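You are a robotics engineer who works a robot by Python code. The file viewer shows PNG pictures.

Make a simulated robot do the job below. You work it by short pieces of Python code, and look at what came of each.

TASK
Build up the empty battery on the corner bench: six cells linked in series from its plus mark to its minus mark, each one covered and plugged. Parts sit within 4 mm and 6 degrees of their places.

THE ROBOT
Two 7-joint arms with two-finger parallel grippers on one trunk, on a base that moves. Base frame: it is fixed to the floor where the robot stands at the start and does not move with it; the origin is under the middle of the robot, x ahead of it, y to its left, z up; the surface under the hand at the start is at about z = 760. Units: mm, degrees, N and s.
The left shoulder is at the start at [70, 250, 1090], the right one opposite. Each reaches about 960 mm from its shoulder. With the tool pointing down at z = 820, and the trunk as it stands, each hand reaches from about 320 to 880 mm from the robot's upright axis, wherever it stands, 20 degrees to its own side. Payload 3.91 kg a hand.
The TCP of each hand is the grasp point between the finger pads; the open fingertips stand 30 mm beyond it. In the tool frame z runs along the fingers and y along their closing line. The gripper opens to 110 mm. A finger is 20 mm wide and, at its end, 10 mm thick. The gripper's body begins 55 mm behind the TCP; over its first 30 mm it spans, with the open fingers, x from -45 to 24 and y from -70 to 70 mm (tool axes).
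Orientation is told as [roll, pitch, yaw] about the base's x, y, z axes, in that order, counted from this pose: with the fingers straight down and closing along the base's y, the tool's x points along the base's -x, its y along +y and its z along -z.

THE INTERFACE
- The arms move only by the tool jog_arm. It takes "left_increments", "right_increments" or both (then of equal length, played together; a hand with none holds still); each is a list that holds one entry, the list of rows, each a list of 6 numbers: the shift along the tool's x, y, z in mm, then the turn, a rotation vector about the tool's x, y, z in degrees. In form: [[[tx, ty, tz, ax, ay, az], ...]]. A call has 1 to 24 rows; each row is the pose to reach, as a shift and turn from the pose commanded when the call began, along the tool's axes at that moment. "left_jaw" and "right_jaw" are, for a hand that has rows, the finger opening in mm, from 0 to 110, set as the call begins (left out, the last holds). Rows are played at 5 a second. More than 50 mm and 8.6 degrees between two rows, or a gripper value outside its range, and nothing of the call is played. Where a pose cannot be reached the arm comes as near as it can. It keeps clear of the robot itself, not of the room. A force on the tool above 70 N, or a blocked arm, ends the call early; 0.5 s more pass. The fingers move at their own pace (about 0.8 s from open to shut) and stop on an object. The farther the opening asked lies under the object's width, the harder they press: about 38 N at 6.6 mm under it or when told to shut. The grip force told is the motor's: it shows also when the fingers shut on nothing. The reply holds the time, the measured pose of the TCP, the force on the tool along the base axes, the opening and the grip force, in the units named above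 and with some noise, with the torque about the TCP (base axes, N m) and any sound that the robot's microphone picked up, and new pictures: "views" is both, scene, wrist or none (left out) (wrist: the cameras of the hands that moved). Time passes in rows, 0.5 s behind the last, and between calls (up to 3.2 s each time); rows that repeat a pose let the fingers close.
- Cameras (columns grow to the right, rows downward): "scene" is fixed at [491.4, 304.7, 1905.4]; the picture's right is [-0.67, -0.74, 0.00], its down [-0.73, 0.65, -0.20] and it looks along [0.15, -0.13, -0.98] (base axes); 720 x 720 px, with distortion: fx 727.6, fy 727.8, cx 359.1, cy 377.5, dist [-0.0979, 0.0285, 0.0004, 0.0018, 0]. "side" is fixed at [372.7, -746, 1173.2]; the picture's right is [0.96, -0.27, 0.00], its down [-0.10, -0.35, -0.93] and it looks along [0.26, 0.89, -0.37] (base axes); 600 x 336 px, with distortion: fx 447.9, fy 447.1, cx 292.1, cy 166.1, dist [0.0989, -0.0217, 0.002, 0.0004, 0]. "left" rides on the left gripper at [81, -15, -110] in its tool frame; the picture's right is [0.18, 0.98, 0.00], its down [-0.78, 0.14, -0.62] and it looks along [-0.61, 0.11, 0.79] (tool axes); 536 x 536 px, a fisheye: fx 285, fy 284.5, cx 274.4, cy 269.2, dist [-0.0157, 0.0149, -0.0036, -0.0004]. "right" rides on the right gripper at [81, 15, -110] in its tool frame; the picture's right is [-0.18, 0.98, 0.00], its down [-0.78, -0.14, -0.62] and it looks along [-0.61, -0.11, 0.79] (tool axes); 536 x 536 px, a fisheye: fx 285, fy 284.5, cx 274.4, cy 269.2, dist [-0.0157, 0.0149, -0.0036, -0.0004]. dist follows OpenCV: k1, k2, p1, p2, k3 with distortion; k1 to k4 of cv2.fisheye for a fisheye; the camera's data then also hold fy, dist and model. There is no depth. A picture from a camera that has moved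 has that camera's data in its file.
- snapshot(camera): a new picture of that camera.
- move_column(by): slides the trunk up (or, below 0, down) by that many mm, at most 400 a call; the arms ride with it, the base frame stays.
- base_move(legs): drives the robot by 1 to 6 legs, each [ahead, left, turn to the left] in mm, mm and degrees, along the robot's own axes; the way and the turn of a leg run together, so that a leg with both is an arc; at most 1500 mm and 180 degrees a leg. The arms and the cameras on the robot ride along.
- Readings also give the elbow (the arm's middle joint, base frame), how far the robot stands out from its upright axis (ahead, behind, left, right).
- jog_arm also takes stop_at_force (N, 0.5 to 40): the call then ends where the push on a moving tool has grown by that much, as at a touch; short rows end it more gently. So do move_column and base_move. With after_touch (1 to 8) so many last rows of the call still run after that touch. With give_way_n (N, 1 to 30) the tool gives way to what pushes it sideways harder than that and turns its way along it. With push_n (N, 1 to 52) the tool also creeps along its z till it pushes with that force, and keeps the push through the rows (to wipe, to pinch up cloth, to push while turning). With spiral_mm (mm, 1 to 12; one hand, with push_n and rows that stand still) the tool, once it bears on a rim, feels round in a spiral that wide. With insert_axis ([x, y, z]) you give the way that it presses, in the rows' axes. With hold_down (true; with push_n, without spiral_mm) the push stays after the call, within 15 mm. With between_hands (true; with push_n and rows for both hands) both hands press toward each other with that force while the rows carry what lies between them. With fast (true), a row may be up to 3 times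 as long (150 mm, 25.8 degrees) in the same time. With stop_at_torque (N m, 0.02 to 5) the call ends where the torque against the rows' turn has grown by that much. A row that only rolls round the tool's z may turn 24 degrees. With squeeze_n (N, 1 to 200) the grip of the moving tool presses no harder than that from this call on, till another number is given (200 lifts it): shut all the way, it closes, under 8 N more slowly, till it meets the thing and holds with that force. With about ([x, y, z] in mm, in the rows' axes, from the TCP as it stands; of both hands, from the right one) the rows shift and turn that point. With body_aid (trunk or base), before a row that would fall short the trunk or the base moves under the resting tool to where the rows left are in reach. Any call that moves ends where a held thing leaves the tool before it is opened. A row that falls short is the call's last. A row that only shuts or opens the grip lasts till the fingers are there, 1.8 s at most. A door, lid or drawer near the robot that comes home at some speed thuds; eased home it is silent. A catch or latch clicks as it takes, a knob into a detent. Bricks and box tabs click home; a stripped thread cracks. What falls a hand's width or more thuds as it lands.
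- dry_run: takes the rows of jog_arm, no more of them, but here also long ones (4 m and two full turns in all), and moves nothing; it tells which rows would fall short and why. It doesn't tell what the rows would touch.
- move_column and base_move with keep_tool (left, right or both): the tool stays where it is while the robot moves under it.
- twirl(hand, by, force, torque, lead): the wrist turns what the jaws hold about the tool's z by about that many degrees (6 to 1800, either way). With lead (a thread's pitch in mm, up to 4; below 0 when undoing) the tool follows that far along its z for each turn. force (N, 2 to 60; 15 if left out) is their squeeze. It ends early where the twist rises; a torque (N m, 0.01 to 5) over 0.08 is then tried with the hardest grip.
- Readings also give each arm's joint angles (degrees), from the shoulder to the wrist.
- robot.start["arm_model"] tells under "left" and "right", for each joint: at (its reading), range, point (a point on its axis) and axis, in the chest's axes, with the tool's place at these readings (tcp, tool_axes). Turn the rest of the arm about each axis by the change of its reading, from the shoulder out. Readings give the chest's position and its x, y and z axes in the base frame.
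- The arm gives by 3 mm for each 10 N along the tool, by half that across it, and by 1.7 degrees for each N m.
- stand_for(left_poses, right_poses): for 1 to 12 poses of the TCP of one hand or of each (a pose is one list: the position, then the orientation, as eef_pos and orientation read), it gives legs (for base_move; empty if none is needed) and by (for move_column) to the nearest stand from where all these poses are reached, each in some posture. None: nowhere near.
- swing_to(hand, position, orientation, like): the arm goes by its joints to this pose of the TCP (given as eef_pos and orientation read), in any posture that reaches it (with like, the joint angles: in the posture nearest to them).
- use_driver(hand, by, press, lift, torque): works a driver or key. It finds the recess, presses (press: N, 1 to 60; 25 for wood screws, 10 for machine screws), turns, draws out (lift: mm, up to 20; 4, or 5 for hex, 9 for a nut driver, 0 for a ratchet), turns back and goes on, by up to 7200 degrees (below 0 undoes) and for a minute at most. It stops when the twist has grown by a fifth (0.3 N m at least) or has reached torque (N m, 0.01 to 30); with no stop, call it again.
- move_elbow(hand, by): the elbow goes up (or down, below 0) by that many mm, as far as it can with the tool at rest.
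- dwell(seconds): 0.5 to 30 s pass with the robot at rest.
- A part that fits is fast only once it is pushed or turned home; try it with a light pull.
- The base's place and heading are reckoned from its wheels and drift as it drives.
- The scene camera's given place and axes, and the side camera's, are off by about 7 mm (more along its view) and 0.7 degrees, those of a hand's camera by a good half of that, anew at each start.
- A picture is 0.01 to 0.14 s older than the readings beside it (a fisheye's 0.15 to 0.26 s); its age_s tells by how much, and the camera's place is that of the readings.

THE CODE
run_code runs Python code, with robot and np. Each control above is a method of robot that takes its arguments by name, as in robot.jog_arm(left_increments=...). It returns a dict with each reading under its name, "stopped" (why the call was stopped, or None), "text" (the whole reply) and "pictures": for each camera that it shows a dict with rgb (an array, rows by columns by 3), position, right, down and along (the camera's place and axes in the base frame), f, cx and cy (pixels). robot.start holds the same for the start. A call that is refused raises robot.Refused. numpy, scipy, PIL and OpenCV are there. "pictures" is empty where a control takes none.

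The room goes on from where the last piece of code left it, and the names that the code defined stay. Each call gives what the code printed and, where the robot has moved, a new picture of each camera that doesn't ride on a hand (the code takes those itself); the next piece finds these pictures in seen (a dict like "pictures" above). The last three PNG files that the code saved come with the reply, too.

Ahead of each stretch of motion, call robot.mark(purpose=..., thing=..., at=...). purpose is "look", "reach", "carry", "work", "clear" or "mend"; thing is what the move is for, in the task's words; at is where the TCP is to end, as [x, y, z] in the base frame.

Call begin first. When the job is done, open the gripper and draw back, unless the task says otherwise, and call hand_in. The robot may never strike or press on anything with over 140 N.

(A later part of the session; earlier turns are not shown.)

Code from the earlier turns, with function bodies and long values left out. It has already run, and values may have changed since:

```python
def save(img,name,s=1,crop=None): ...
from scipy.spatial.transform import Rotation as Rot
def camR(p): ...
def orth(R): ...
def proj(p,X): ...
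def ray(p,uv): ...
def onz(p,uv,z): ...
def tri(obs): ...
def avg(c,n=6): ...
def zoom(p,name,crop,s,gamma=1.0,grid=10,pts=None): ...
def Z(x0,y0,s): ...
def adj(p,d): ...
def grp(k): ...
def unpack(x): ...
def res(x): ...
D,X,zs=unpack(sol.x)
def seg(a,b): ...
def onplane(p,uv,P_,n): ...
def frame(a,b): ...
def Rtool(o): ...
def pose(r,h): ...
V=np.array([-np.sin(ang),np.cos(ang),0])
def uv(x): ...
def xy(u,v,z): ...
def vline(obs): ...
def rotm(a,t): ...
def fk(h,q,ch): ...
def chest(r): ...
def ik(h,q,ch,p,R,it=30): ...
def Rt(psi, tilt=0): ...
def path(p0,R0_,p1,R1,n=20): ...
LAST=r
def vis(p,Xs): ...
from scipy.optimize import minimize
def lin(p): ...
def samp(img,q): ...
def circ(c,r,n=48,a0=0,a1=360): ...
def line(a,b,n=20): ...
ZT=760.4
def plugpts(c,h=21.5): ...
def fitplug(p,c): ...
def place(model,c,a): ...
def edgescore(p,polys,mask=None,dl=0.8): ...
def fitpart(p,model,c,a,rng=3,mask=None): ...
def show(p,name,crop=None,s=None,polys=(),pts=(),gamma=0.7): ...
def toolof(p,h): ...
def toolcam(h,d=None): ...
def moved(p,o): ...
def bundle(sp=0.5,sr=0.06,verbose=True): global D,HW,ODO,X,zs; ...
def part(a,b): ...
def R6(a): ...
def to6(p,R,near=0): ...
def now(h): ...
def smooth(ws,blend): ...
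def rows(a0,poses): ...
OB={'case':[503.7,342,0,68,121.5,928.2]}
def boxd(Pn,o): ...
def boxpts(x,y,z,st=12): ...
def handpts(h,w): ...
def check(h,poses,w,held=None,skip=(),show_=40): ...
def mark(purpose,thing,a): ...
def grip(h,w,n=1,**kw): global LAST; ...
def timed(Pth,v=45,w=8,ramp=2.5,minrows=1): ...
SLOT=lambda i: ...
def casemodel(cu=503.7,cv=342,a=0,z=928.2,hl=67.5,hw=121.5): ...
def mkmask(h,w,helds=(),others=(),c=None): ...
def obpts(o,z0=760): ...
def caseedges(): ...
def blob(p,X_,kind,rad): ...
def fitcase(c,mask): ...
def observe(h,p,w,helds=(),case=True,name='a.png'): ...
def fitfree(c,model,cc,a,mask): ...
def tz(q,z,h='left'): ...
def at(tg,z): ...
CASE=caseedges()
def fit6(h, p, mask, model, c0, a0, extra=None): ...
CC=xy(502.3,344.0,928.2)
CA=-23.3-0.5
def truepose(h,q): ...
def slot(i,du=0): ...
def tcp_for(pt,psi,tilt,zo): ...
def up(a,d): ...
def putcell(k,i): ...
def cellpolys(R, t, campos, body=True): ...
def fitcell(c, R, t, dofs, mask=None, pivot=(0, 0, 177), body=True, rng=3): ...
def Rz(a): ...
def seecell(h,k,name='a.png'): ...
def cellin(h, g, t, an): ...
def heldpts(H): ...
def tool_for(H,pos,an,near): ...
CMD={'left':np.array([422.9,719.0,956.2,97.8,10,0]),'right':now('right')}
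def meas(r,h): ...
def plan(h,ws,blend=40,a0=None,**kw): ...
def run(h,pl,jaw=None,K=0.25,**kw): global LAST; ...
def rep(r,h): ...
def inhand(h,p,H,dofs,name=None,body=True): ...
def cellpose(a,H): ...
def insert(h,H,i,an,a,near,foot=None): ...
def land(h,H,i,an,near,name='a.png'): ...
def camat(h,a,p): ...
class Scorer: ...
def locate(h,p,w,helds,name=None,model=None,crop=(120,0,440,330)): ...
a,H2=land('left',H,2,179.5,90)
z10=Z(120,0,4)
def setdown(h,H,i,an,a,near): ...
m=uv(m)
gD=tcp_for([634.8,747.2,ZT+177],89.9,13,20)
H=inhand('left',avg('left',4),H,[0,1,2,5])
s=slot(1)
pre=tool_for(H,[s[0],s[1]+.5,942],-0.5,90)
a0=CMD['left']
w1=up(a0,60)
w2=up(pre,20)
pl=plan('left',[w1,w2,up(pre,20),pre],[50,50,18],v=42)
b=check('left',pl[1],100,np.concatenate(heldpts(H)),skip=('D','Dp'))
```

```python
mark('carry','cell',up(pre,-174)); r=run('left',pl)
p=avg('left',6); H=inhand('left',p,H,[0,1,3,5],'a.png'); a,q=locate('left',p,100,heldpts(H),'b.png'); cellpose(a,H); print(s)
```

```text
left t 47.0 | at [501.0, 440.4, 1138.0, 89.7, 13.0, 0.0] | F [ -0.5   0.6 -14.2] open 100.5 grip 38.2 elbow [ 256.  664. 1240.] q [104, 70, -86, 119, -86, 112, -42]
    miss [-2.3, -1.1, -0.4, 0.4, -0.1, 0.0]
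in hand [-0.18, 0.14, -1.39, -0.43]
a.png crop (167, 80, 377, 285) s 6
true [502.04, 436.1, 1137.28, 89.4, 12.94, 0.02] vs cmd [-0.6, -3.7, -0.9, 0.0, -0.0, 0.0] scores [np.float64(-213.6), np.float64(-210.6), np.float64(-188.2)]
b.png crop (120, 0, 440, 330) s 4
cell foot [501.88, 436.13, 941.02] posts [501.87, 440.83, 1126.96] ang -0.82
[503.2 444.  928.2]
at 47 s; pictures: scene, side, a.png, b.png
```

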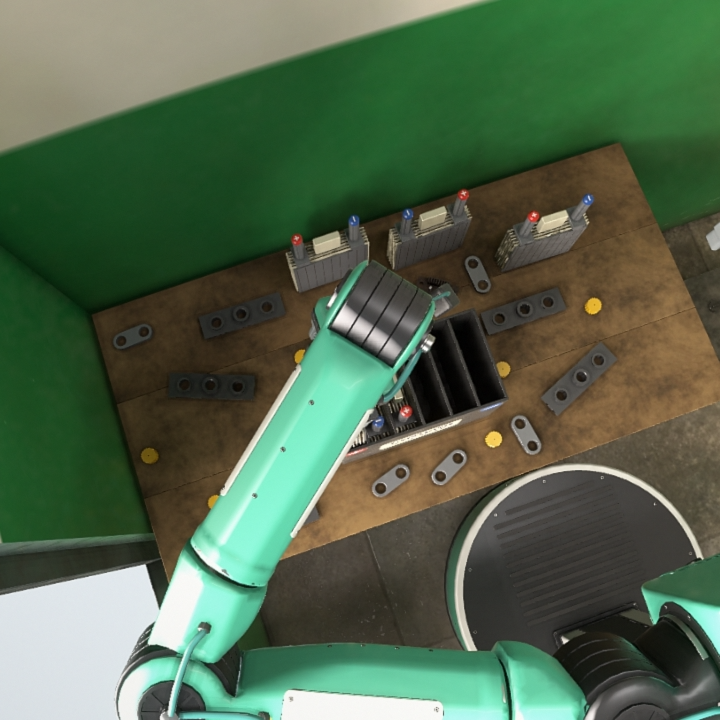

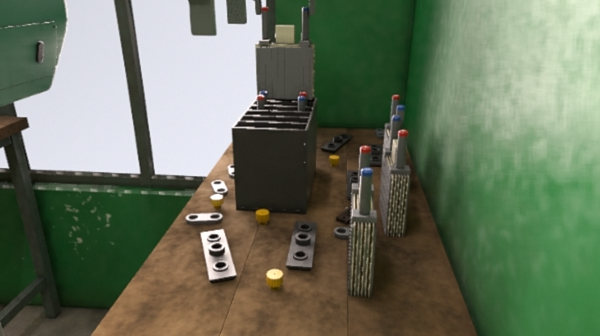

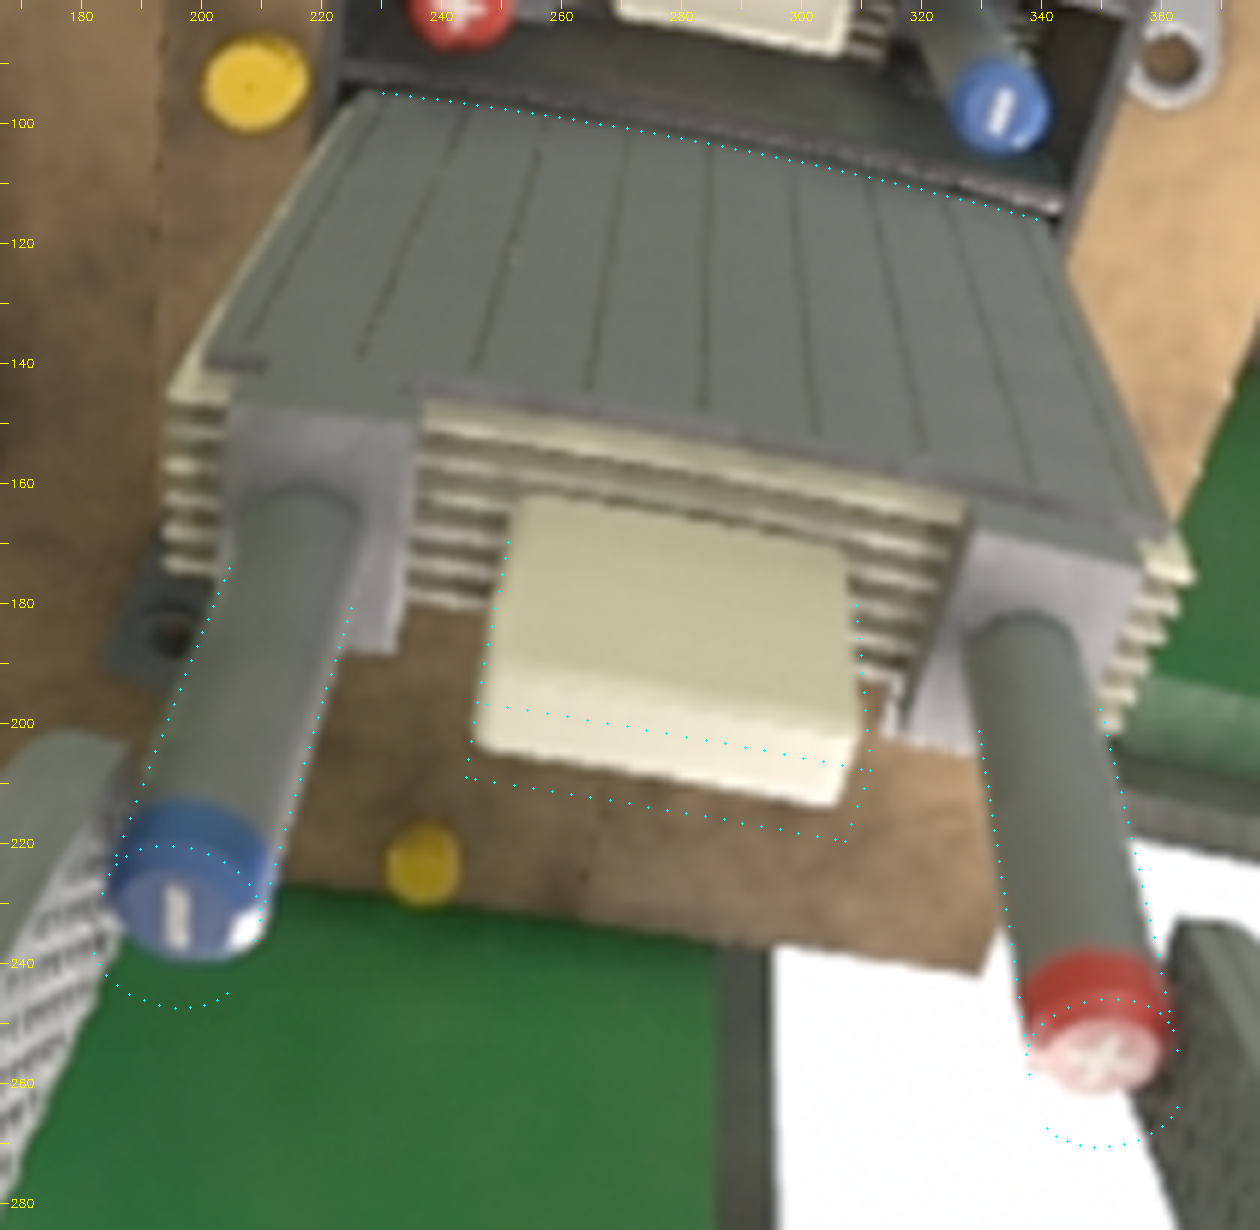

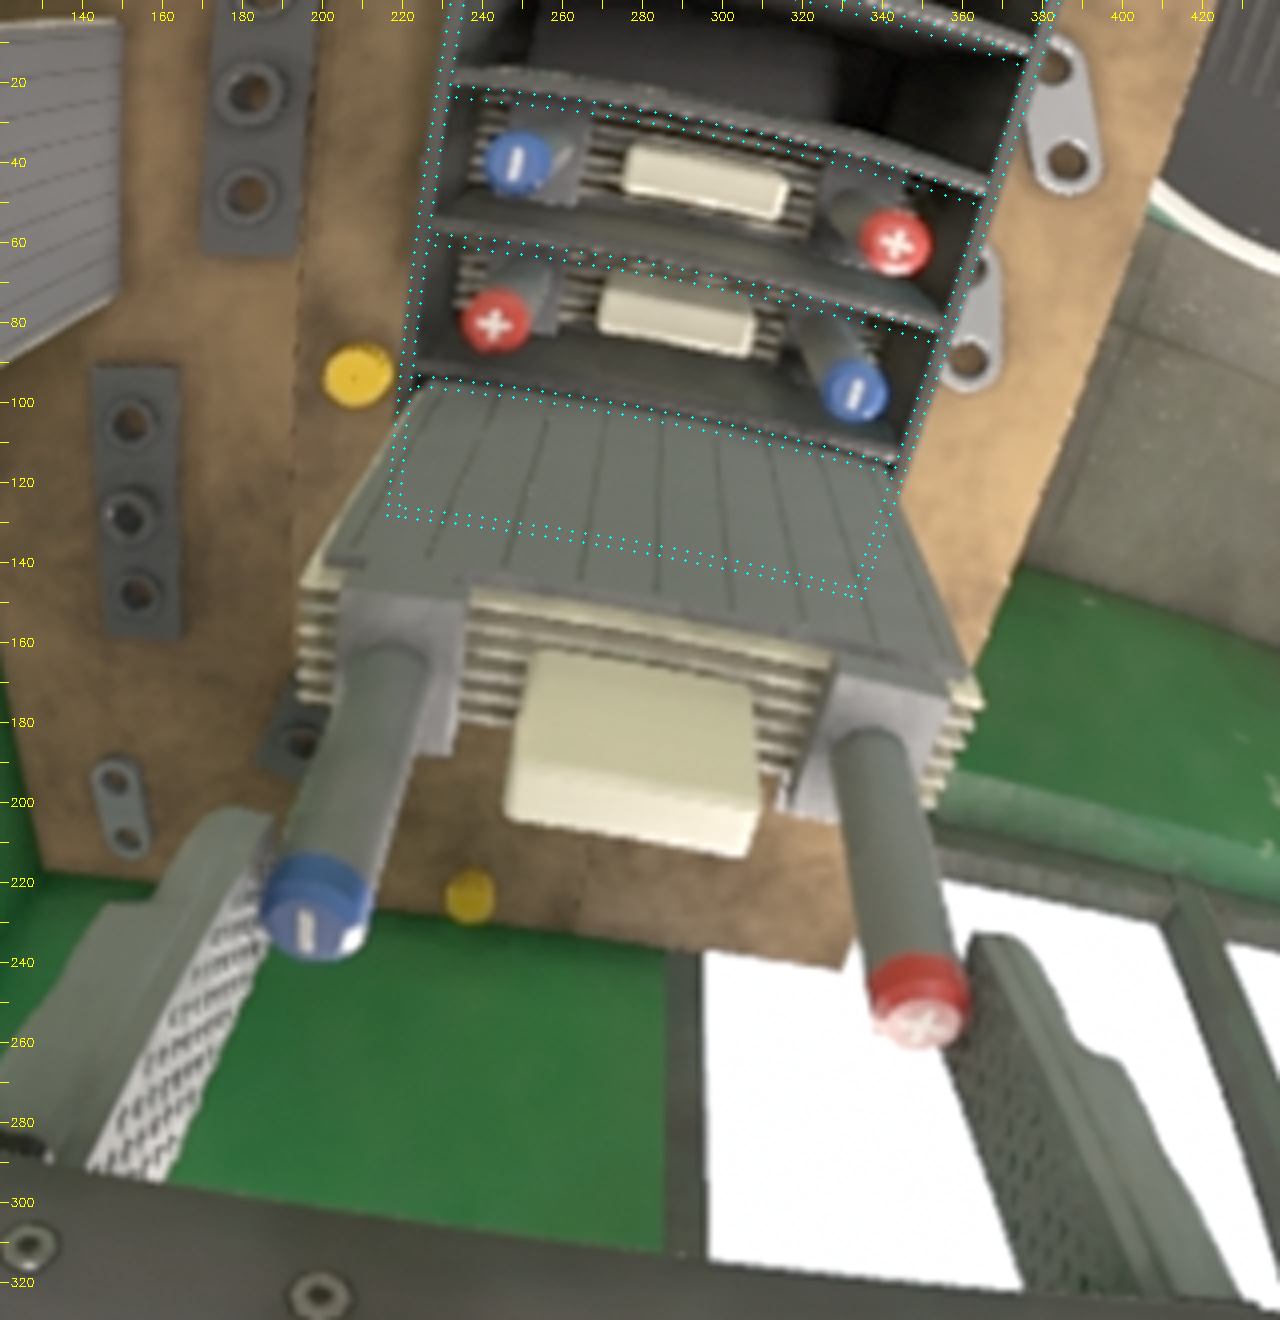

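```python
za=Z(167,80,6)
for z in (8,10,12,14,16): m_=tz([za(178,916),za(1107,1057)],z); print(z,m_.mean(0).round(2).tolist(),np.linalg.norm(m_[0]-m_[1]).round(2))
def fitcell(c,R,t,dofs,mask=None,pivot=(0,0,177),body=True,rng=3):
    pv=np.array(pivot,float)
    def ps(x):
        f=np.zeros(6); f[dofs]=x; R2=R@Rot.from_rotvec(np.radians(f[3:])).as_matrix(); return R2,t+R@(pv+f[:3])-R2@pv
    def f(x,b=body): return -edgescore(c,cellpolys(*ps(x),c['position'],b),mask)
    n=len(dofs); best=[]
    for i in np.arange(-rng,rng+.1,1.):
        for j in np.arange(-6,6.1,.75):
            for k in ((-6,-4,-2,0,2,4) if 2 in dofs else (0,)):
                x=np.zeros(n); x[0]=i; x[1]=j
                if 2 in dofs: x[dofs.index(2)]=k
                best.append((f(x,False),tuple(x)))
    x=np.array(min(best)[1])
    if 3 in dofs and body:
        k=dofs.index(3); g=np.arange(-3,3.1,.2); x[k]=g[np.argmin([f(x+np.eye(n)[k]*a_) for a_ in g])]
    for it in range(2): x=minimize(f,x,method='Nelder-Mead',options=dict(initial_simplex=x+np.r_[np.zeros((1,n)),np.eye(n)*.4],xatol=.02,fatol=.005)).x
    return (*ps(x),x)
_cp=cellpolys
def cellpolys(R,t,campos,body=True):
    e=(np.array(campos)-t)@R; sy=np.sign(e[1]); L=[]
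    for s in(1,-1):
        d=e[:2]-[s*43,0]; d/=np.linalg.norm(d); n=np.array([-d[1],d[0]])*7.2
        for k in(1,-1): L.append(line([s*43+k*n[0],k*n[1],128],[s*43+k*n[0],k*n[1],180],16))
        an=np.degrees(np.arctan2(d[1],d[0]))
        L.append(circ([s*43,0,177.8],7.4,14,an-70,an+70)); L.append(circ([s*43,0,185],6.4,14,an+110,an+250))
    L+=[line([-18,-sy*5,149.7],[18,-sy*5,149.7],24),line([-18,sy*5,149.7],[18,sy*5,149.7],12)]
    for s in(1,-1): L+=[line([s*19.7,-4,150],[s*19.7,4,150],5),line([s*19.7,sy*5,120],[s*19.7,sy*5,148],10)]
    if body: L+=[line([-56,sy*16.3,0],[56,sy*16.3,0],50)]
    return [t+P_@R.T for P_ in L]
def inhand(h,p,H,dofs,name=None,body=True):
    tc=dict(toolcam(h)); tc['rgb']=p['rgb']
    R,t,x=fitcell(tc,H[0],H[1],dofs,None,body=body,rng=1); print('in hand',x.round(2).tolist(),'top in tool',(t+R[:,2]*186).round(2).tolist())
    if name: show(tc,name,polys=cellpolys(R,t,tc['position'],body))
    return R,t
def ridge(c,L,mask,cen,nrm):
    q=proj(c,cen); k=samp(mask,q)>.99
    d=samp(L,q)-np.maximum(samp(L,proj(c,cen+nrm)),samp(L,proj(c,cen-nrm))); return np.clip(d[k],-.25,.25).sum()
RID=np.concatenate([line([-63,-80+40*i,0],[63,-80+40*i,0],36) for i in range(5)])
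def locate(h,p,w,helds,name=None,model=None,crop=(120,0,440,330),extra=(),useridge=True):
    m_=meas(LAST,h); a0=(m_+CMD[h])/2; c=camat(h,a0,p)
    others=[obpts(o,930) for n,o in OB.items() if o[5]>950]
    mask=mkmask(h,w,helds,others,c); polys=place(CASE if model is None else model,CC,CA)+list(extra)
    S=Scorer(p,polys,mask); S.fix(c); Lg=S.L.mean(2); cen=place([RID],CC,CA)[0]
    f=lambda x:-S(camat(h,a0+x,p))+0.5*((x[4:6]/0.15)**2).sum()+0.5*(x[2]/1.2)**2
    f2=lambda x:f(x)-(1.5*ridge(camat(h,a0+x,p),Lg,mask,cen,V*2.8) if useridge else 0)
    g=np.arange(-3.75,3.8,.75); cand=sorted((f2(np.array([i,j,k,0,0,0.])),i,j,k) for i in g for j in g for k in(-1.5,0,1.5))
    out=[]; st=[]
    for b in cand:
        x=np.array([*b[1:],0,0,0.])
        if any(np.abs(x-y)[:2].max()<1.6 for y in st): continue
        st.append(x)
        for it in range(2): x=minimize(f,x,method='Nelder-Mead',options=dict(initial_simplex=x+np.r_[np.zeros((1,6)),np.diag([.5,.5,.8,.3,.15,.15])],xatol=.02,fatol=.01,maxfev=600)).x
        out.append((f2(x),x))
        if len(st)==3: break
    out.sort(key=lambda t:t[0]); a=a0+out[0][1]; q=camat(h,a,p)
    print('true',a.round(2).tolist(),'vs cmd',(a-CMD[h]).round(1).tolist(),'scores',[(int(o[0]),o[1][:3].round(1).tolist()) for o in out])
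    if name: show(q,name,crop,4,polys)
    return a,q
H=cellin('left',gD,[634.8,747.2],-0.1)
H=inhand('left',p,H,[0,1,2,3,5],'a.png'); a,q=locate('left',p,100,heldpts(H),'b.png'); cellpose(a,H); print(s)
```

```text
8 [5.15, -0.87, 8.0] 80.19
10 [3.89, -0.61, 10.0] 81.54
12 [2.63, -0.35, 12.0] 82.88
14 [1.36, -0.09, 14.0] 84.23
16 [0.1, 0.16, 16.0] 85.58
in hand [-0.14, 0.64, -5.77, -1.01, -0.02] top in tool [-1.5, 0.14, 17.03]
a.png crop (170, 80, 375, 278) s 6
true [501.6, 439.62, 1137.36, 89.76, 12.93, 0.03] vs cmd [-1.0, -0.2, -0.8, 0.4, -0.0, 0.0] scores [(-232, [-0.1, 0.2, -0.7]), (-232, [-0.1, 0.2, -0.6]), (-205, [-3.6, 0.3, -0.9])]
b.png crop (120, 0, 440, 330) s 4
cell foot [501.57, 441.38, 935.13] posts [501.49, 444.89, 1121.09] ang -0.27
[503.2 444.  928.2]
at 47 s; pictures: a.png, b.png
```

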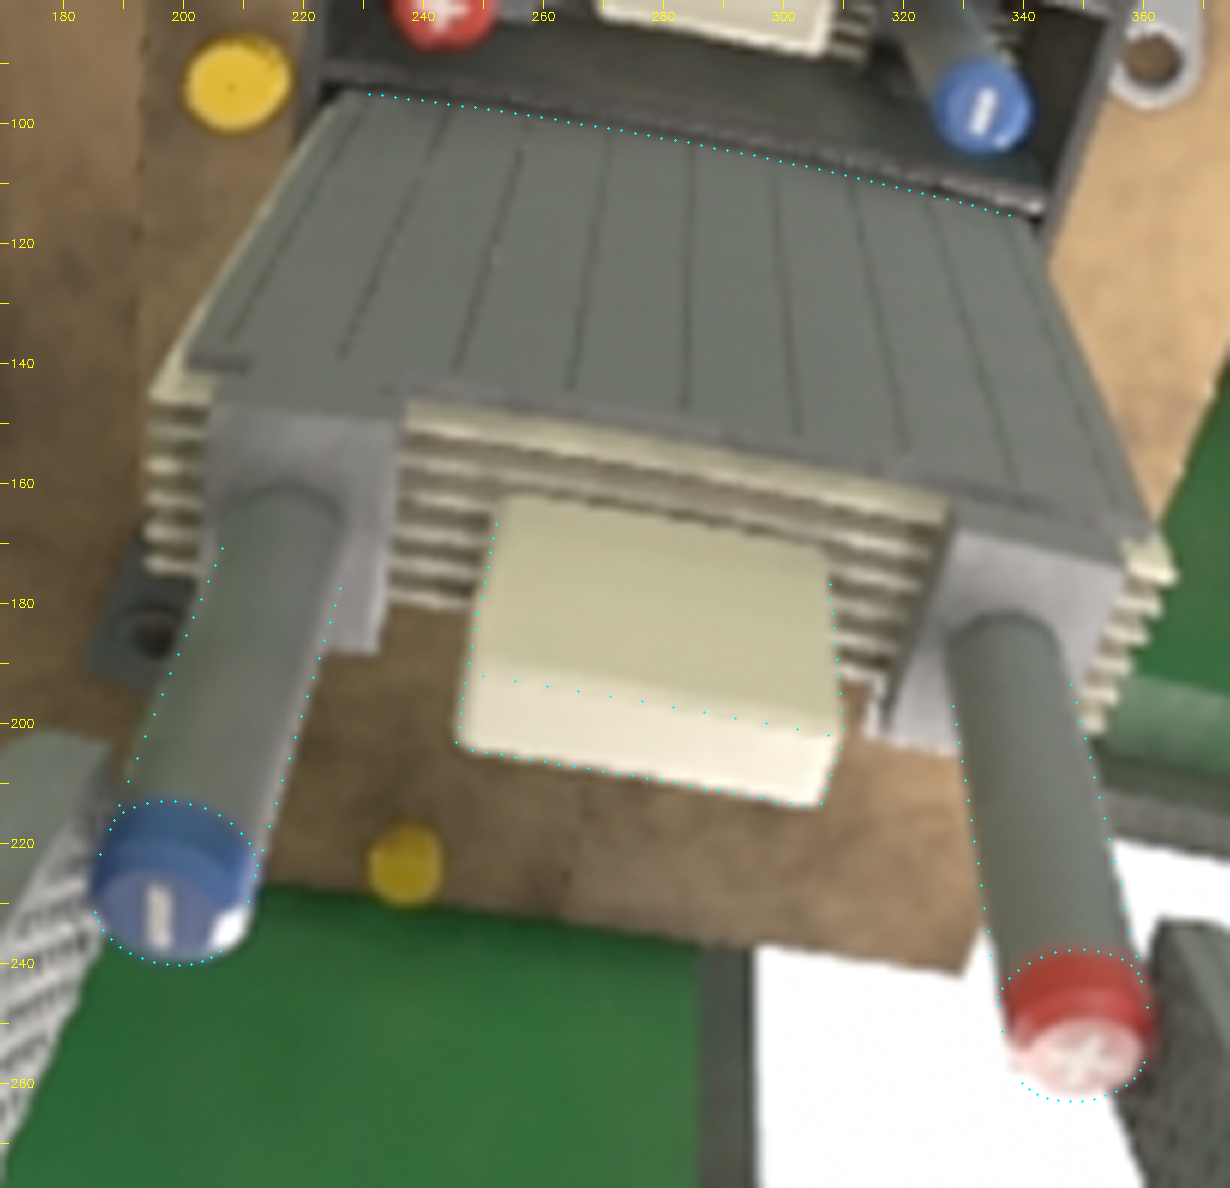

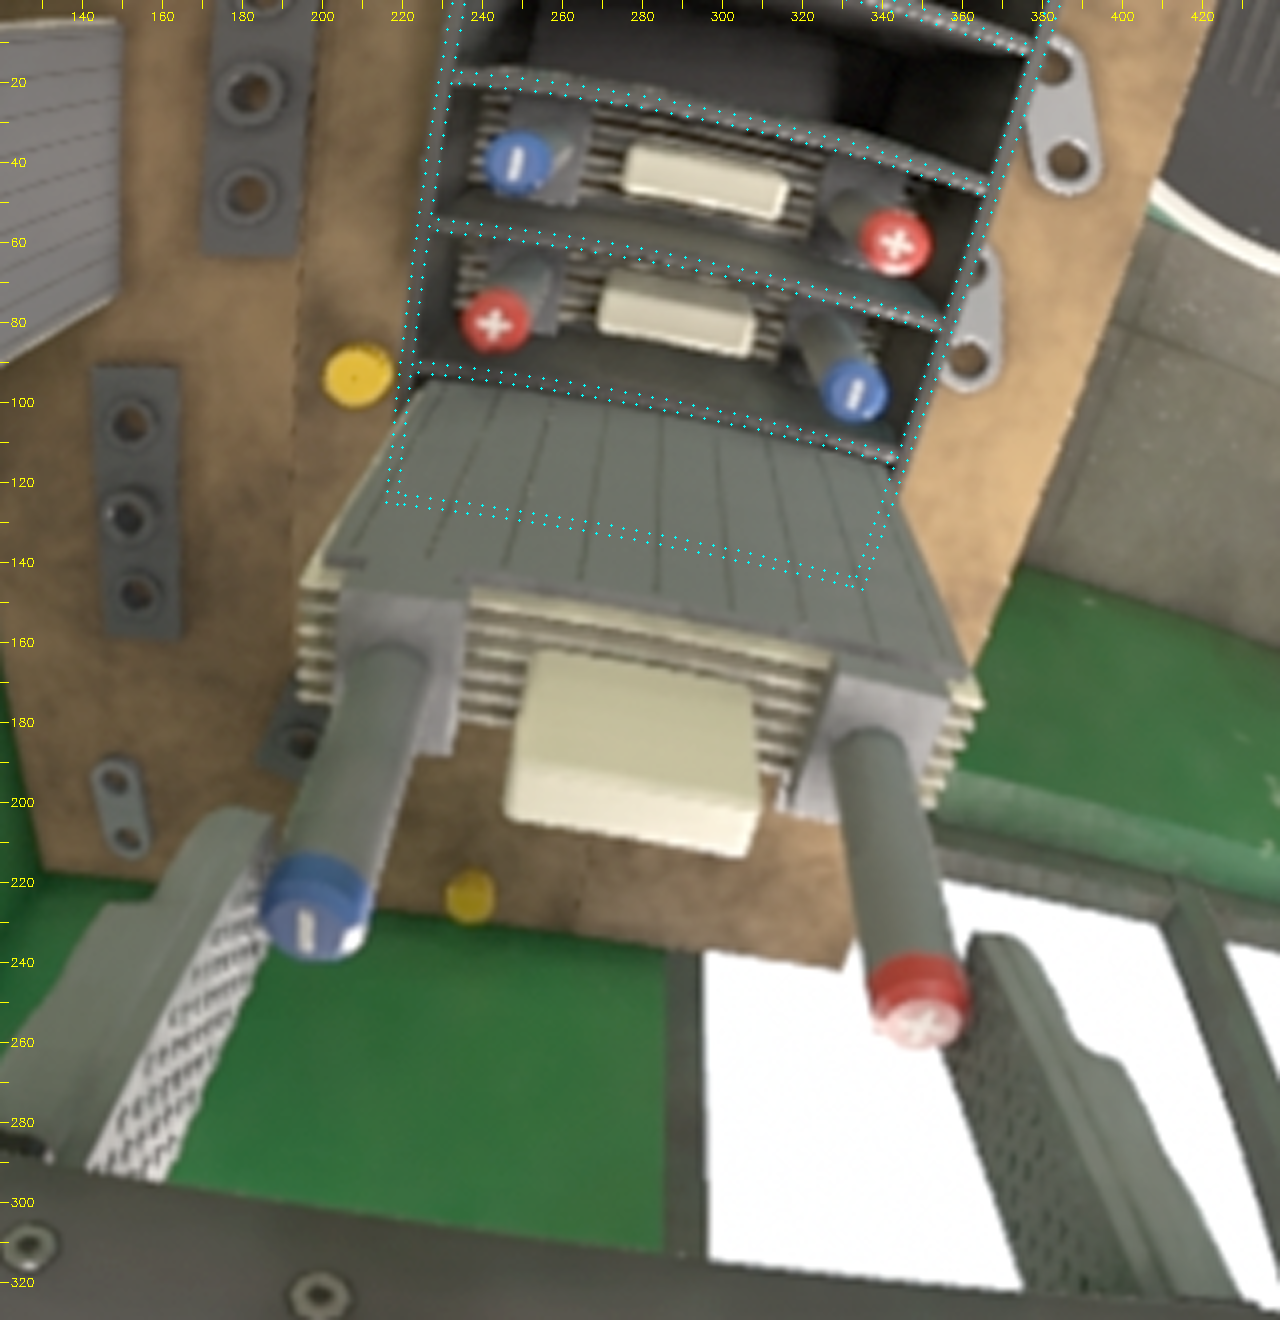

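```python
def land(h,H,i,an,near,name='a.png'):
    s=slot(i); p=avg(h,6); H2=inhand(h,p,H,[0,1,2],'b.png',False); a,q=locate(h,p,100,heldpts(H),name); cellpose(a,H); cellpose(a,H2); print(s); return a,H2
def insert(h,H,i,an,a,near):
    s=slot(i); CMD[h]=a.copy(); tg=tool_for(H,[s[0],s[1],928.2],an,near); tg[5]=(tg[5]+a[5])/2
    tg[:3]+=np.array([s[0],s[1],928.2])-uv(xy(*tg[:3])+R6(tg)@H[1])
    r=run(h,plan(h,[up(tg,5),up(tg,-12)],2,v=5,ramp=1),K=0,stop_at_force=5)
    if r['stopped']: return None
    r=run(h,plan(h,[up(tg,-149)],v=22,ramp=3),K=0)
    return tg
tg=insert('left',H,1,-0.5,a,90)
if tg is not None: a,H2=land('left',H,1,-0.5,90)
```

```text
left t 48.4 | at [504.3, 437.1, 1118.7, 89.3, 14.0, -0.2] | F [ -0.4  -0.3 -13.9] open 100.5 grip 37.7 elbow [ 257.  666. 1240.] q [102, 69, -87, 119, -89, 111, -42]
    miss [1.2, -0.9, 1.1, -0.3, -0.0, -0.2]
left t 50.9 | at [504.2, 436.9, 982.2, 89.2, 14.1, -0.1] | F [  0.4   0.9 -13.8] open 100.5 grip 37.6 elbow [ 254.  667. 1195.] q [89, 70, -95, 121, -102, 96, -39]
    miss [1.1, -1.3, 0.1, -0.3, 0.1, -0.1]
in hand [-0.13, -0.09, 0.34] top in tool [-1.5, 0.27, 16.67]
b.png crop (170, 152, 376, 278) s 6
true [505.14, 438.22, 980.39, 89.3, 14.06, -0.01] vs cmd [1.9, -0.2, -1.0, -0.2, 0.1, -0.0] scores [(-158, [1.4, 0.5, -1.0]), (-141, [3.5, 0.0, 2.3]), (-141, [-2.0, 0.5, -1.2])]
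a.png crop (120, 0, 440, 330) s 4
cell foot [505.04, 443.99, 778.23] posts [505.06, 443.81, 964.23] ang -0.72
cell foot [504.91, 443.9, 778.58] posts [504.93, 443.73, 964.58] ang -0.72
[503.2 444.  928.2]
at 51 s; pictures: scene, side, b.png, a.png
```

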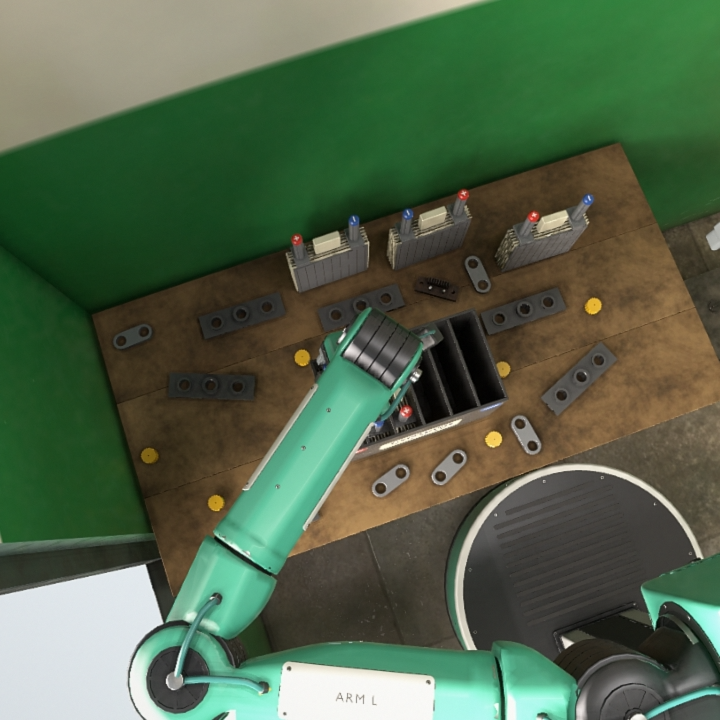

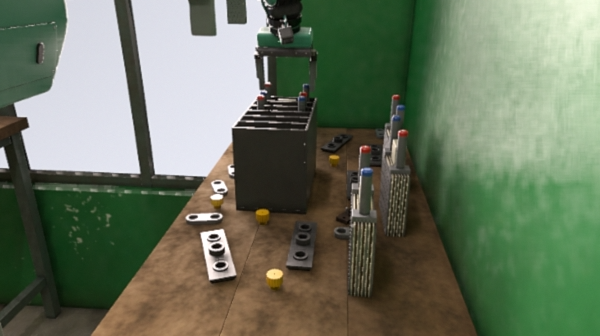

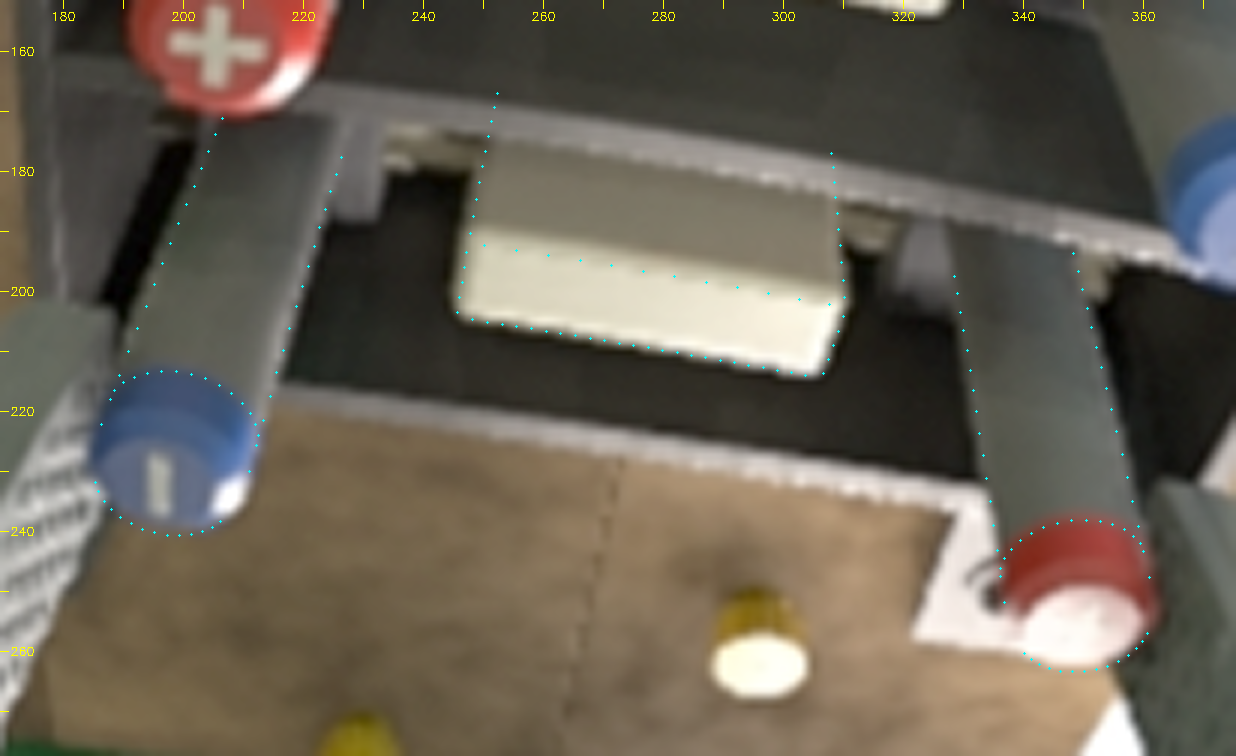

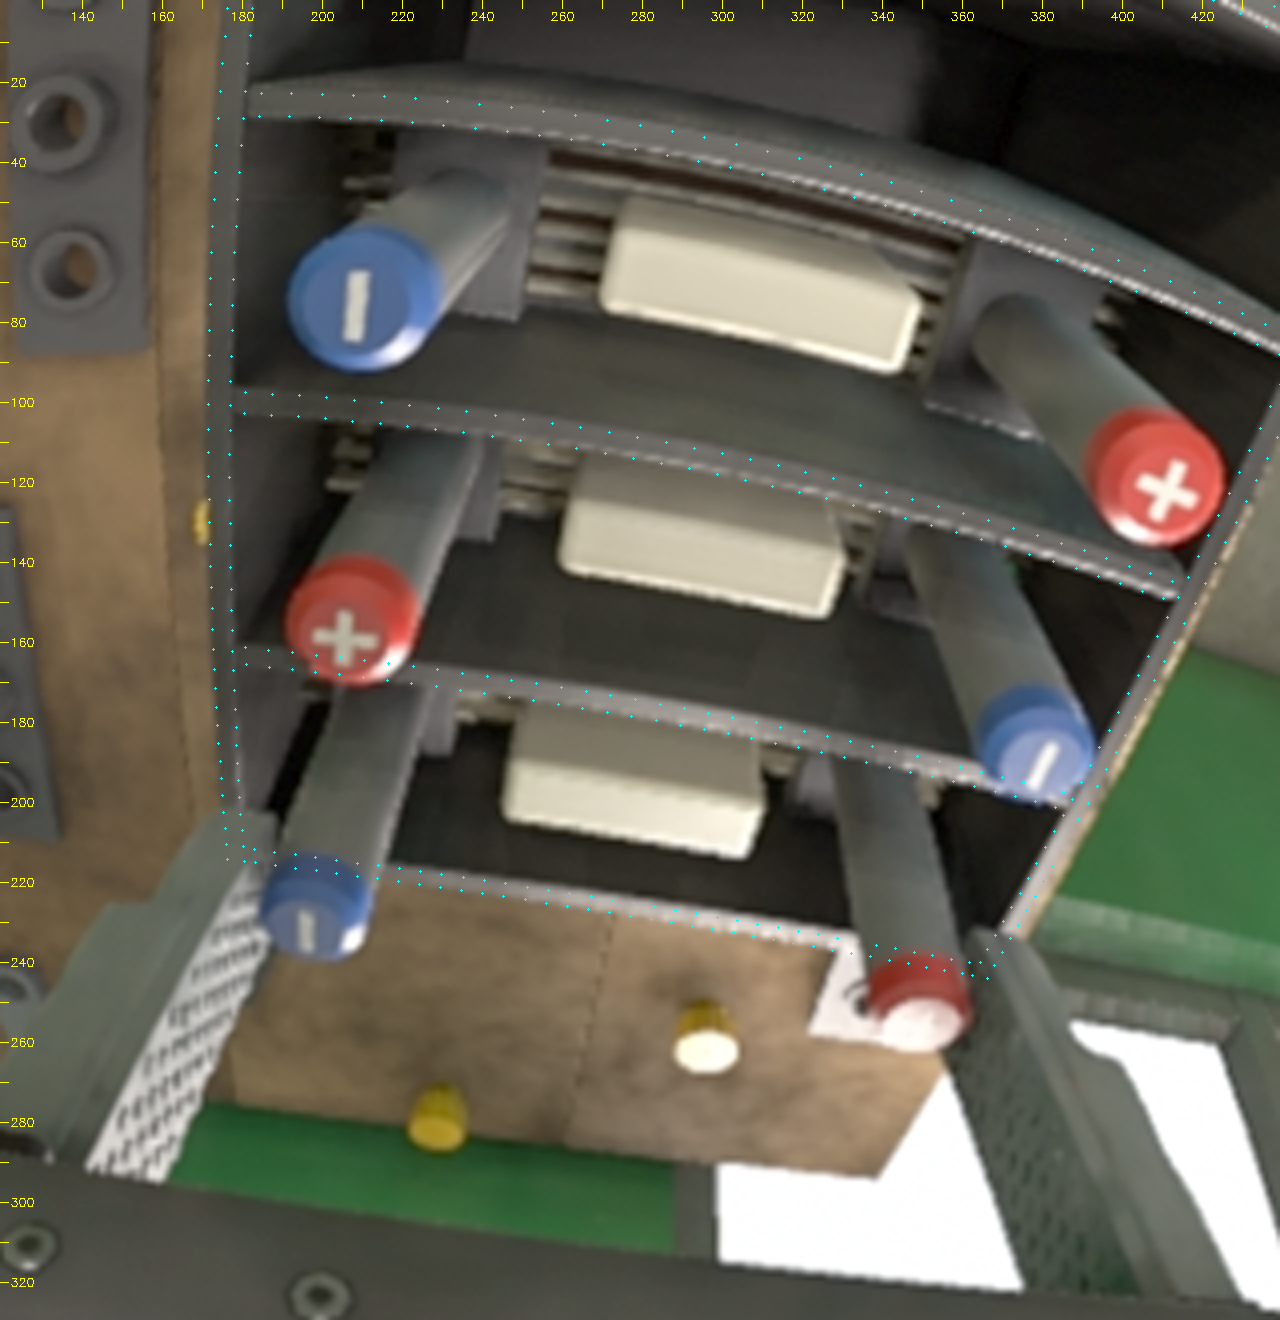

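```python
r=setdown('left',H2,1,-0.5,a,90)
putcell('D',1)
m,an=part('Cr','Cb'); m=uv(m); gC=tcp_for([m[0],m[1],ZT+172],1.5,6,20)
a0=CMD['left']; w1=up(a0,50); w2=up(gC,80); pl=plan('left',[w1,w2,up(gC,50)],[30,25])
b=check('left',np.r_[pl[1][2:],[gC]],110); print(robot.dry_run(left_increments=[rows(pl[0],np.r_[pl[1],[gC]])])['text'])
```

```text
left t 53.0 | at [501.0, 436.9, 972.3, 89.2, 14.1, -0.0] | F [  0.5   0.3 -11.9] open 100.5 grip 38.0 elbow [ 252.  667. 1194.] q [88, 71, -95, 122, -103, 96, -39]
    ["stopped in row 8 (left hand): the force on the tool changed by as much as was asked; the commanded pose now lies on the row's line, as far along as the tool got"]
    miss [-2.5, -1.3, 7.7, -0.2, 0.1, -0.0]
true [502.49, 437.28, 970.96, 89.22, 14.1, -0.02] vs cmd [-0.9, -1.2, -1.0, -0.3, 0.1, -0.0] scores [(-139, [0.3, -0.5, -1.0]), (-128, [-3.0, -0.6, -1.1]), (-128, [2.5, -1.0, 1.7])]
a.png crop (120, 0, 440, 330) s 4
cell foot [502.23, 443.1, 769.16] posts [502.29, 442.8, 955.16] ang -0.80
[503.2 444.  928.2]
left 15 rows; ik err 0.0 q end [  86.   45.  -92.   76.  -95.   80. -146.] j6 max 99 j7 -146..-49 elbow [ 399.  563. 1177.]
  near: {'fing/Cp': 3, 'body/back': 28, 'wrist/back': 34, 'fing/Dp': 35}
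every row is in reach
at 53 s; pictures: scene, side, a.png
```

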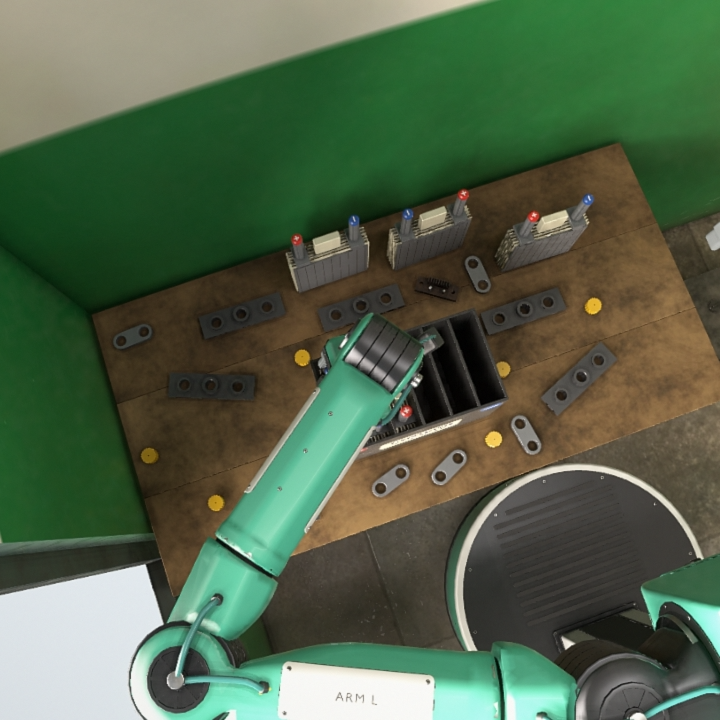

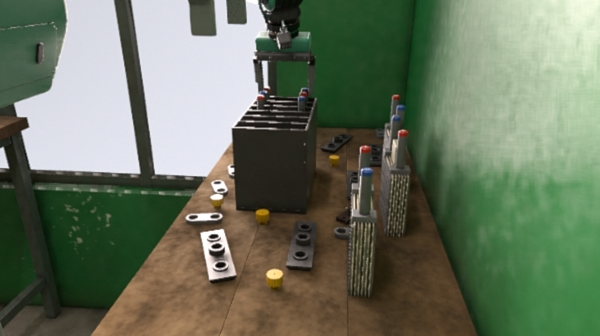

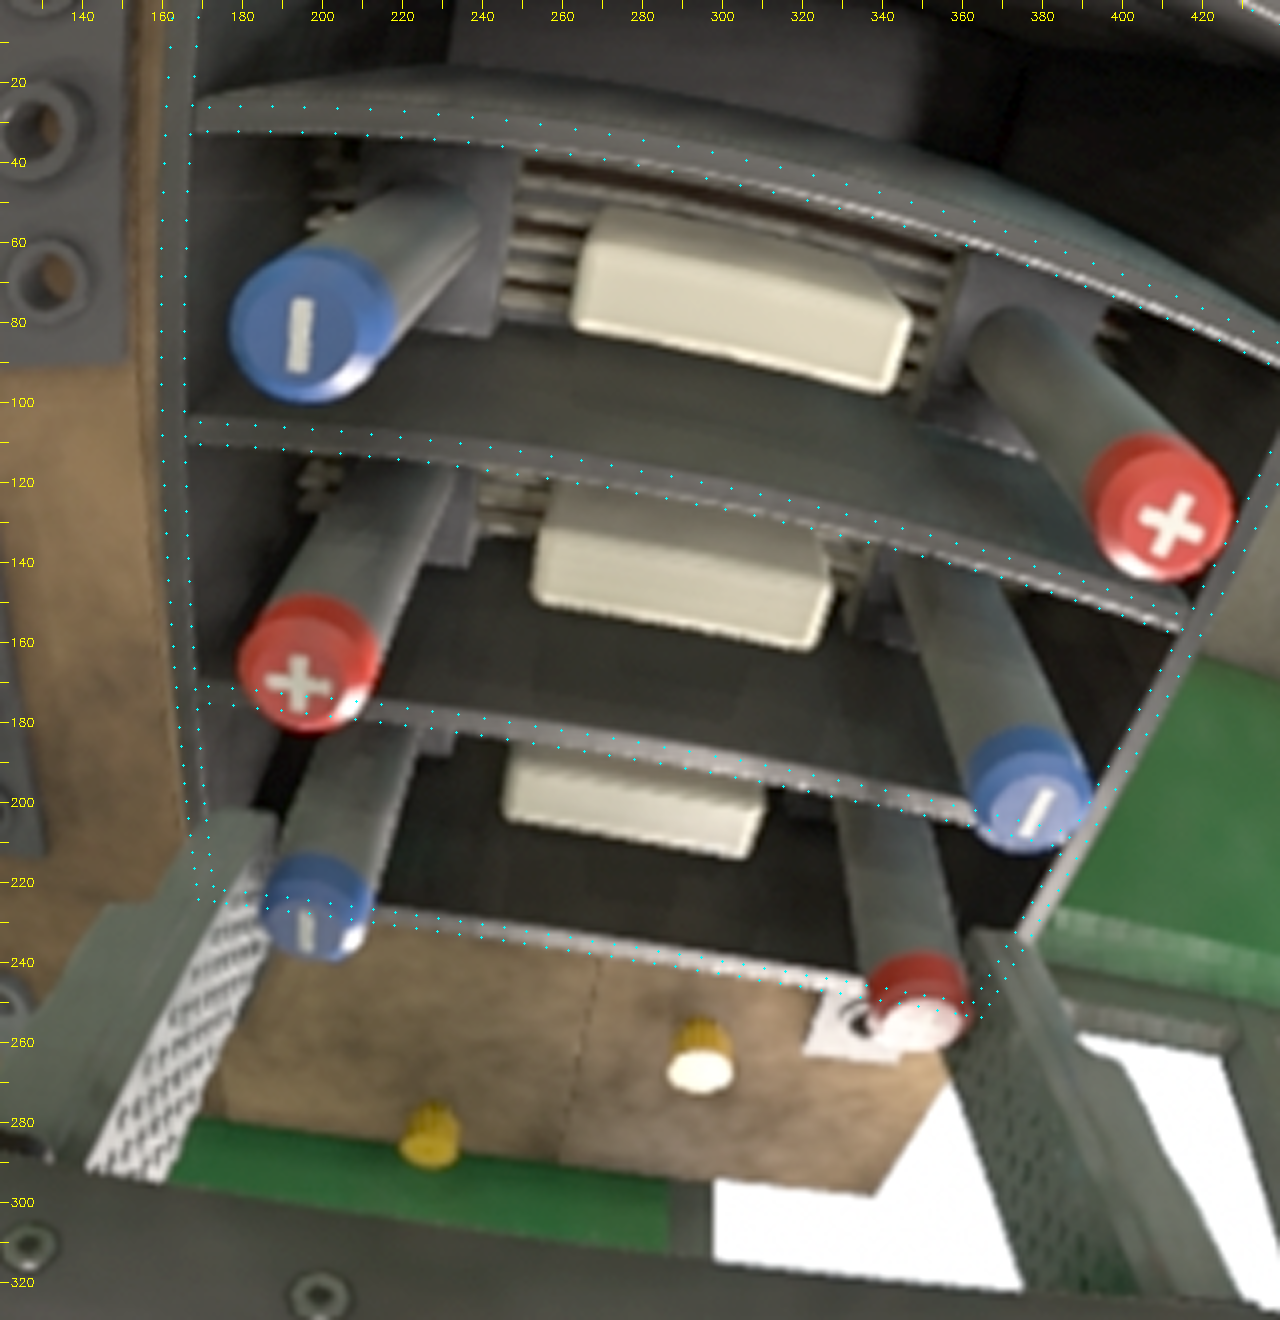

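```python
p=avg('left',6); q=camat('left',CMD['left'],p)
for z in(953.5,954.5,955.5):
    m_=uv(onz(q,[z10(307,931),z10(298,684),z10(1037,814),z10(301,335),z10(1172,525)],z)); print(z,m_[:,:2].round(1).tolist(),np.linalg.norm(m_[1]-m_[2]).round(1),np.linalg.norm(m_[3]-m_[4]).round(1))
```

```text
953.5 [[545.6, 442.8], [545.8, 403.2], [458.9, 403.9], [546.2, 362.6], [459.6, 363.7]] 87.0 86.6
954.5 [[545.3, 441.7], [545.6, 402.5], [459.4, 403.2], [545.9, 362.3], [460.2, 363.4]] 86.2 85.8
955.5 [[545.1, 440.7], [545.3, 401.9], [460.0, 402.5], [545.6, 362.0], [460.7, 363.1]] 85.3 84.9
at 53 s; pictures: none, as the robot has not moved
```

```python
mark('clear','cell',w1); r=grip('left',110)
mark('reach','cell',gC); r=run('left',pl)
def seecell(h,k,name='a.png'):
    p=avg(h,6); c=adj(p,D[h]); m,a=part(k+'r',k+'b'); m[2]=ZT
    R,t,x=fitcell(c,Rz(a),m,[0,1,2,5],mkmask(h,110),rng=4); ang_=np.degrees(np.arctan2(R[1,0],R[0,0]))+23.3
    print(k,'at',uv(t).round(2).tolist(),'ang %.2f'%ang_,'shift',x.round(2).tolist(),'now-cmd',(now(h)-CMD[h]).round(1).tolist())
    show(c,name,polys=cellpolys(R,t,c['position'])); return uv(t),ang_
t,an=seecell('left','C')
```

```text
left t 54.1 | at [500.8, 437.0, 972.0, 89.2, 14.1, -0.1] | F [-0.3 -0.6  0. ] open 109.9 grip 0.0 elbow [ 252.  666. 1193.] q [88, 71, -95, 122, -103, 96, -39]
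    ['left_mean force: [-0.18, -0.29, -1.87]']
left t 57.5 | at [740.9, 386.4, 1003.9, 2.0, 6.2, 0.2] | F [-0.8  0.1  0.4] open 109.9 grip 0.1 elbow [ 393.  564. 1200.] q [90, 46, -90, 78, -94, 84, -145]
    miss [-0.4, 1.2, 1.3, 0.5, 0.2, 0.3]
C at [741.12, 384.25, 761.02] ang -88.82 shift [0.1, -1.98, 0.62, -0.25] now-cmd [-0.0, 1.8, 1.2, 0.4, 0.2, 0.1]
a.png crop (183, 90, 361, 236) s 7
at 57 s; pictures: scene, side, a.png
```

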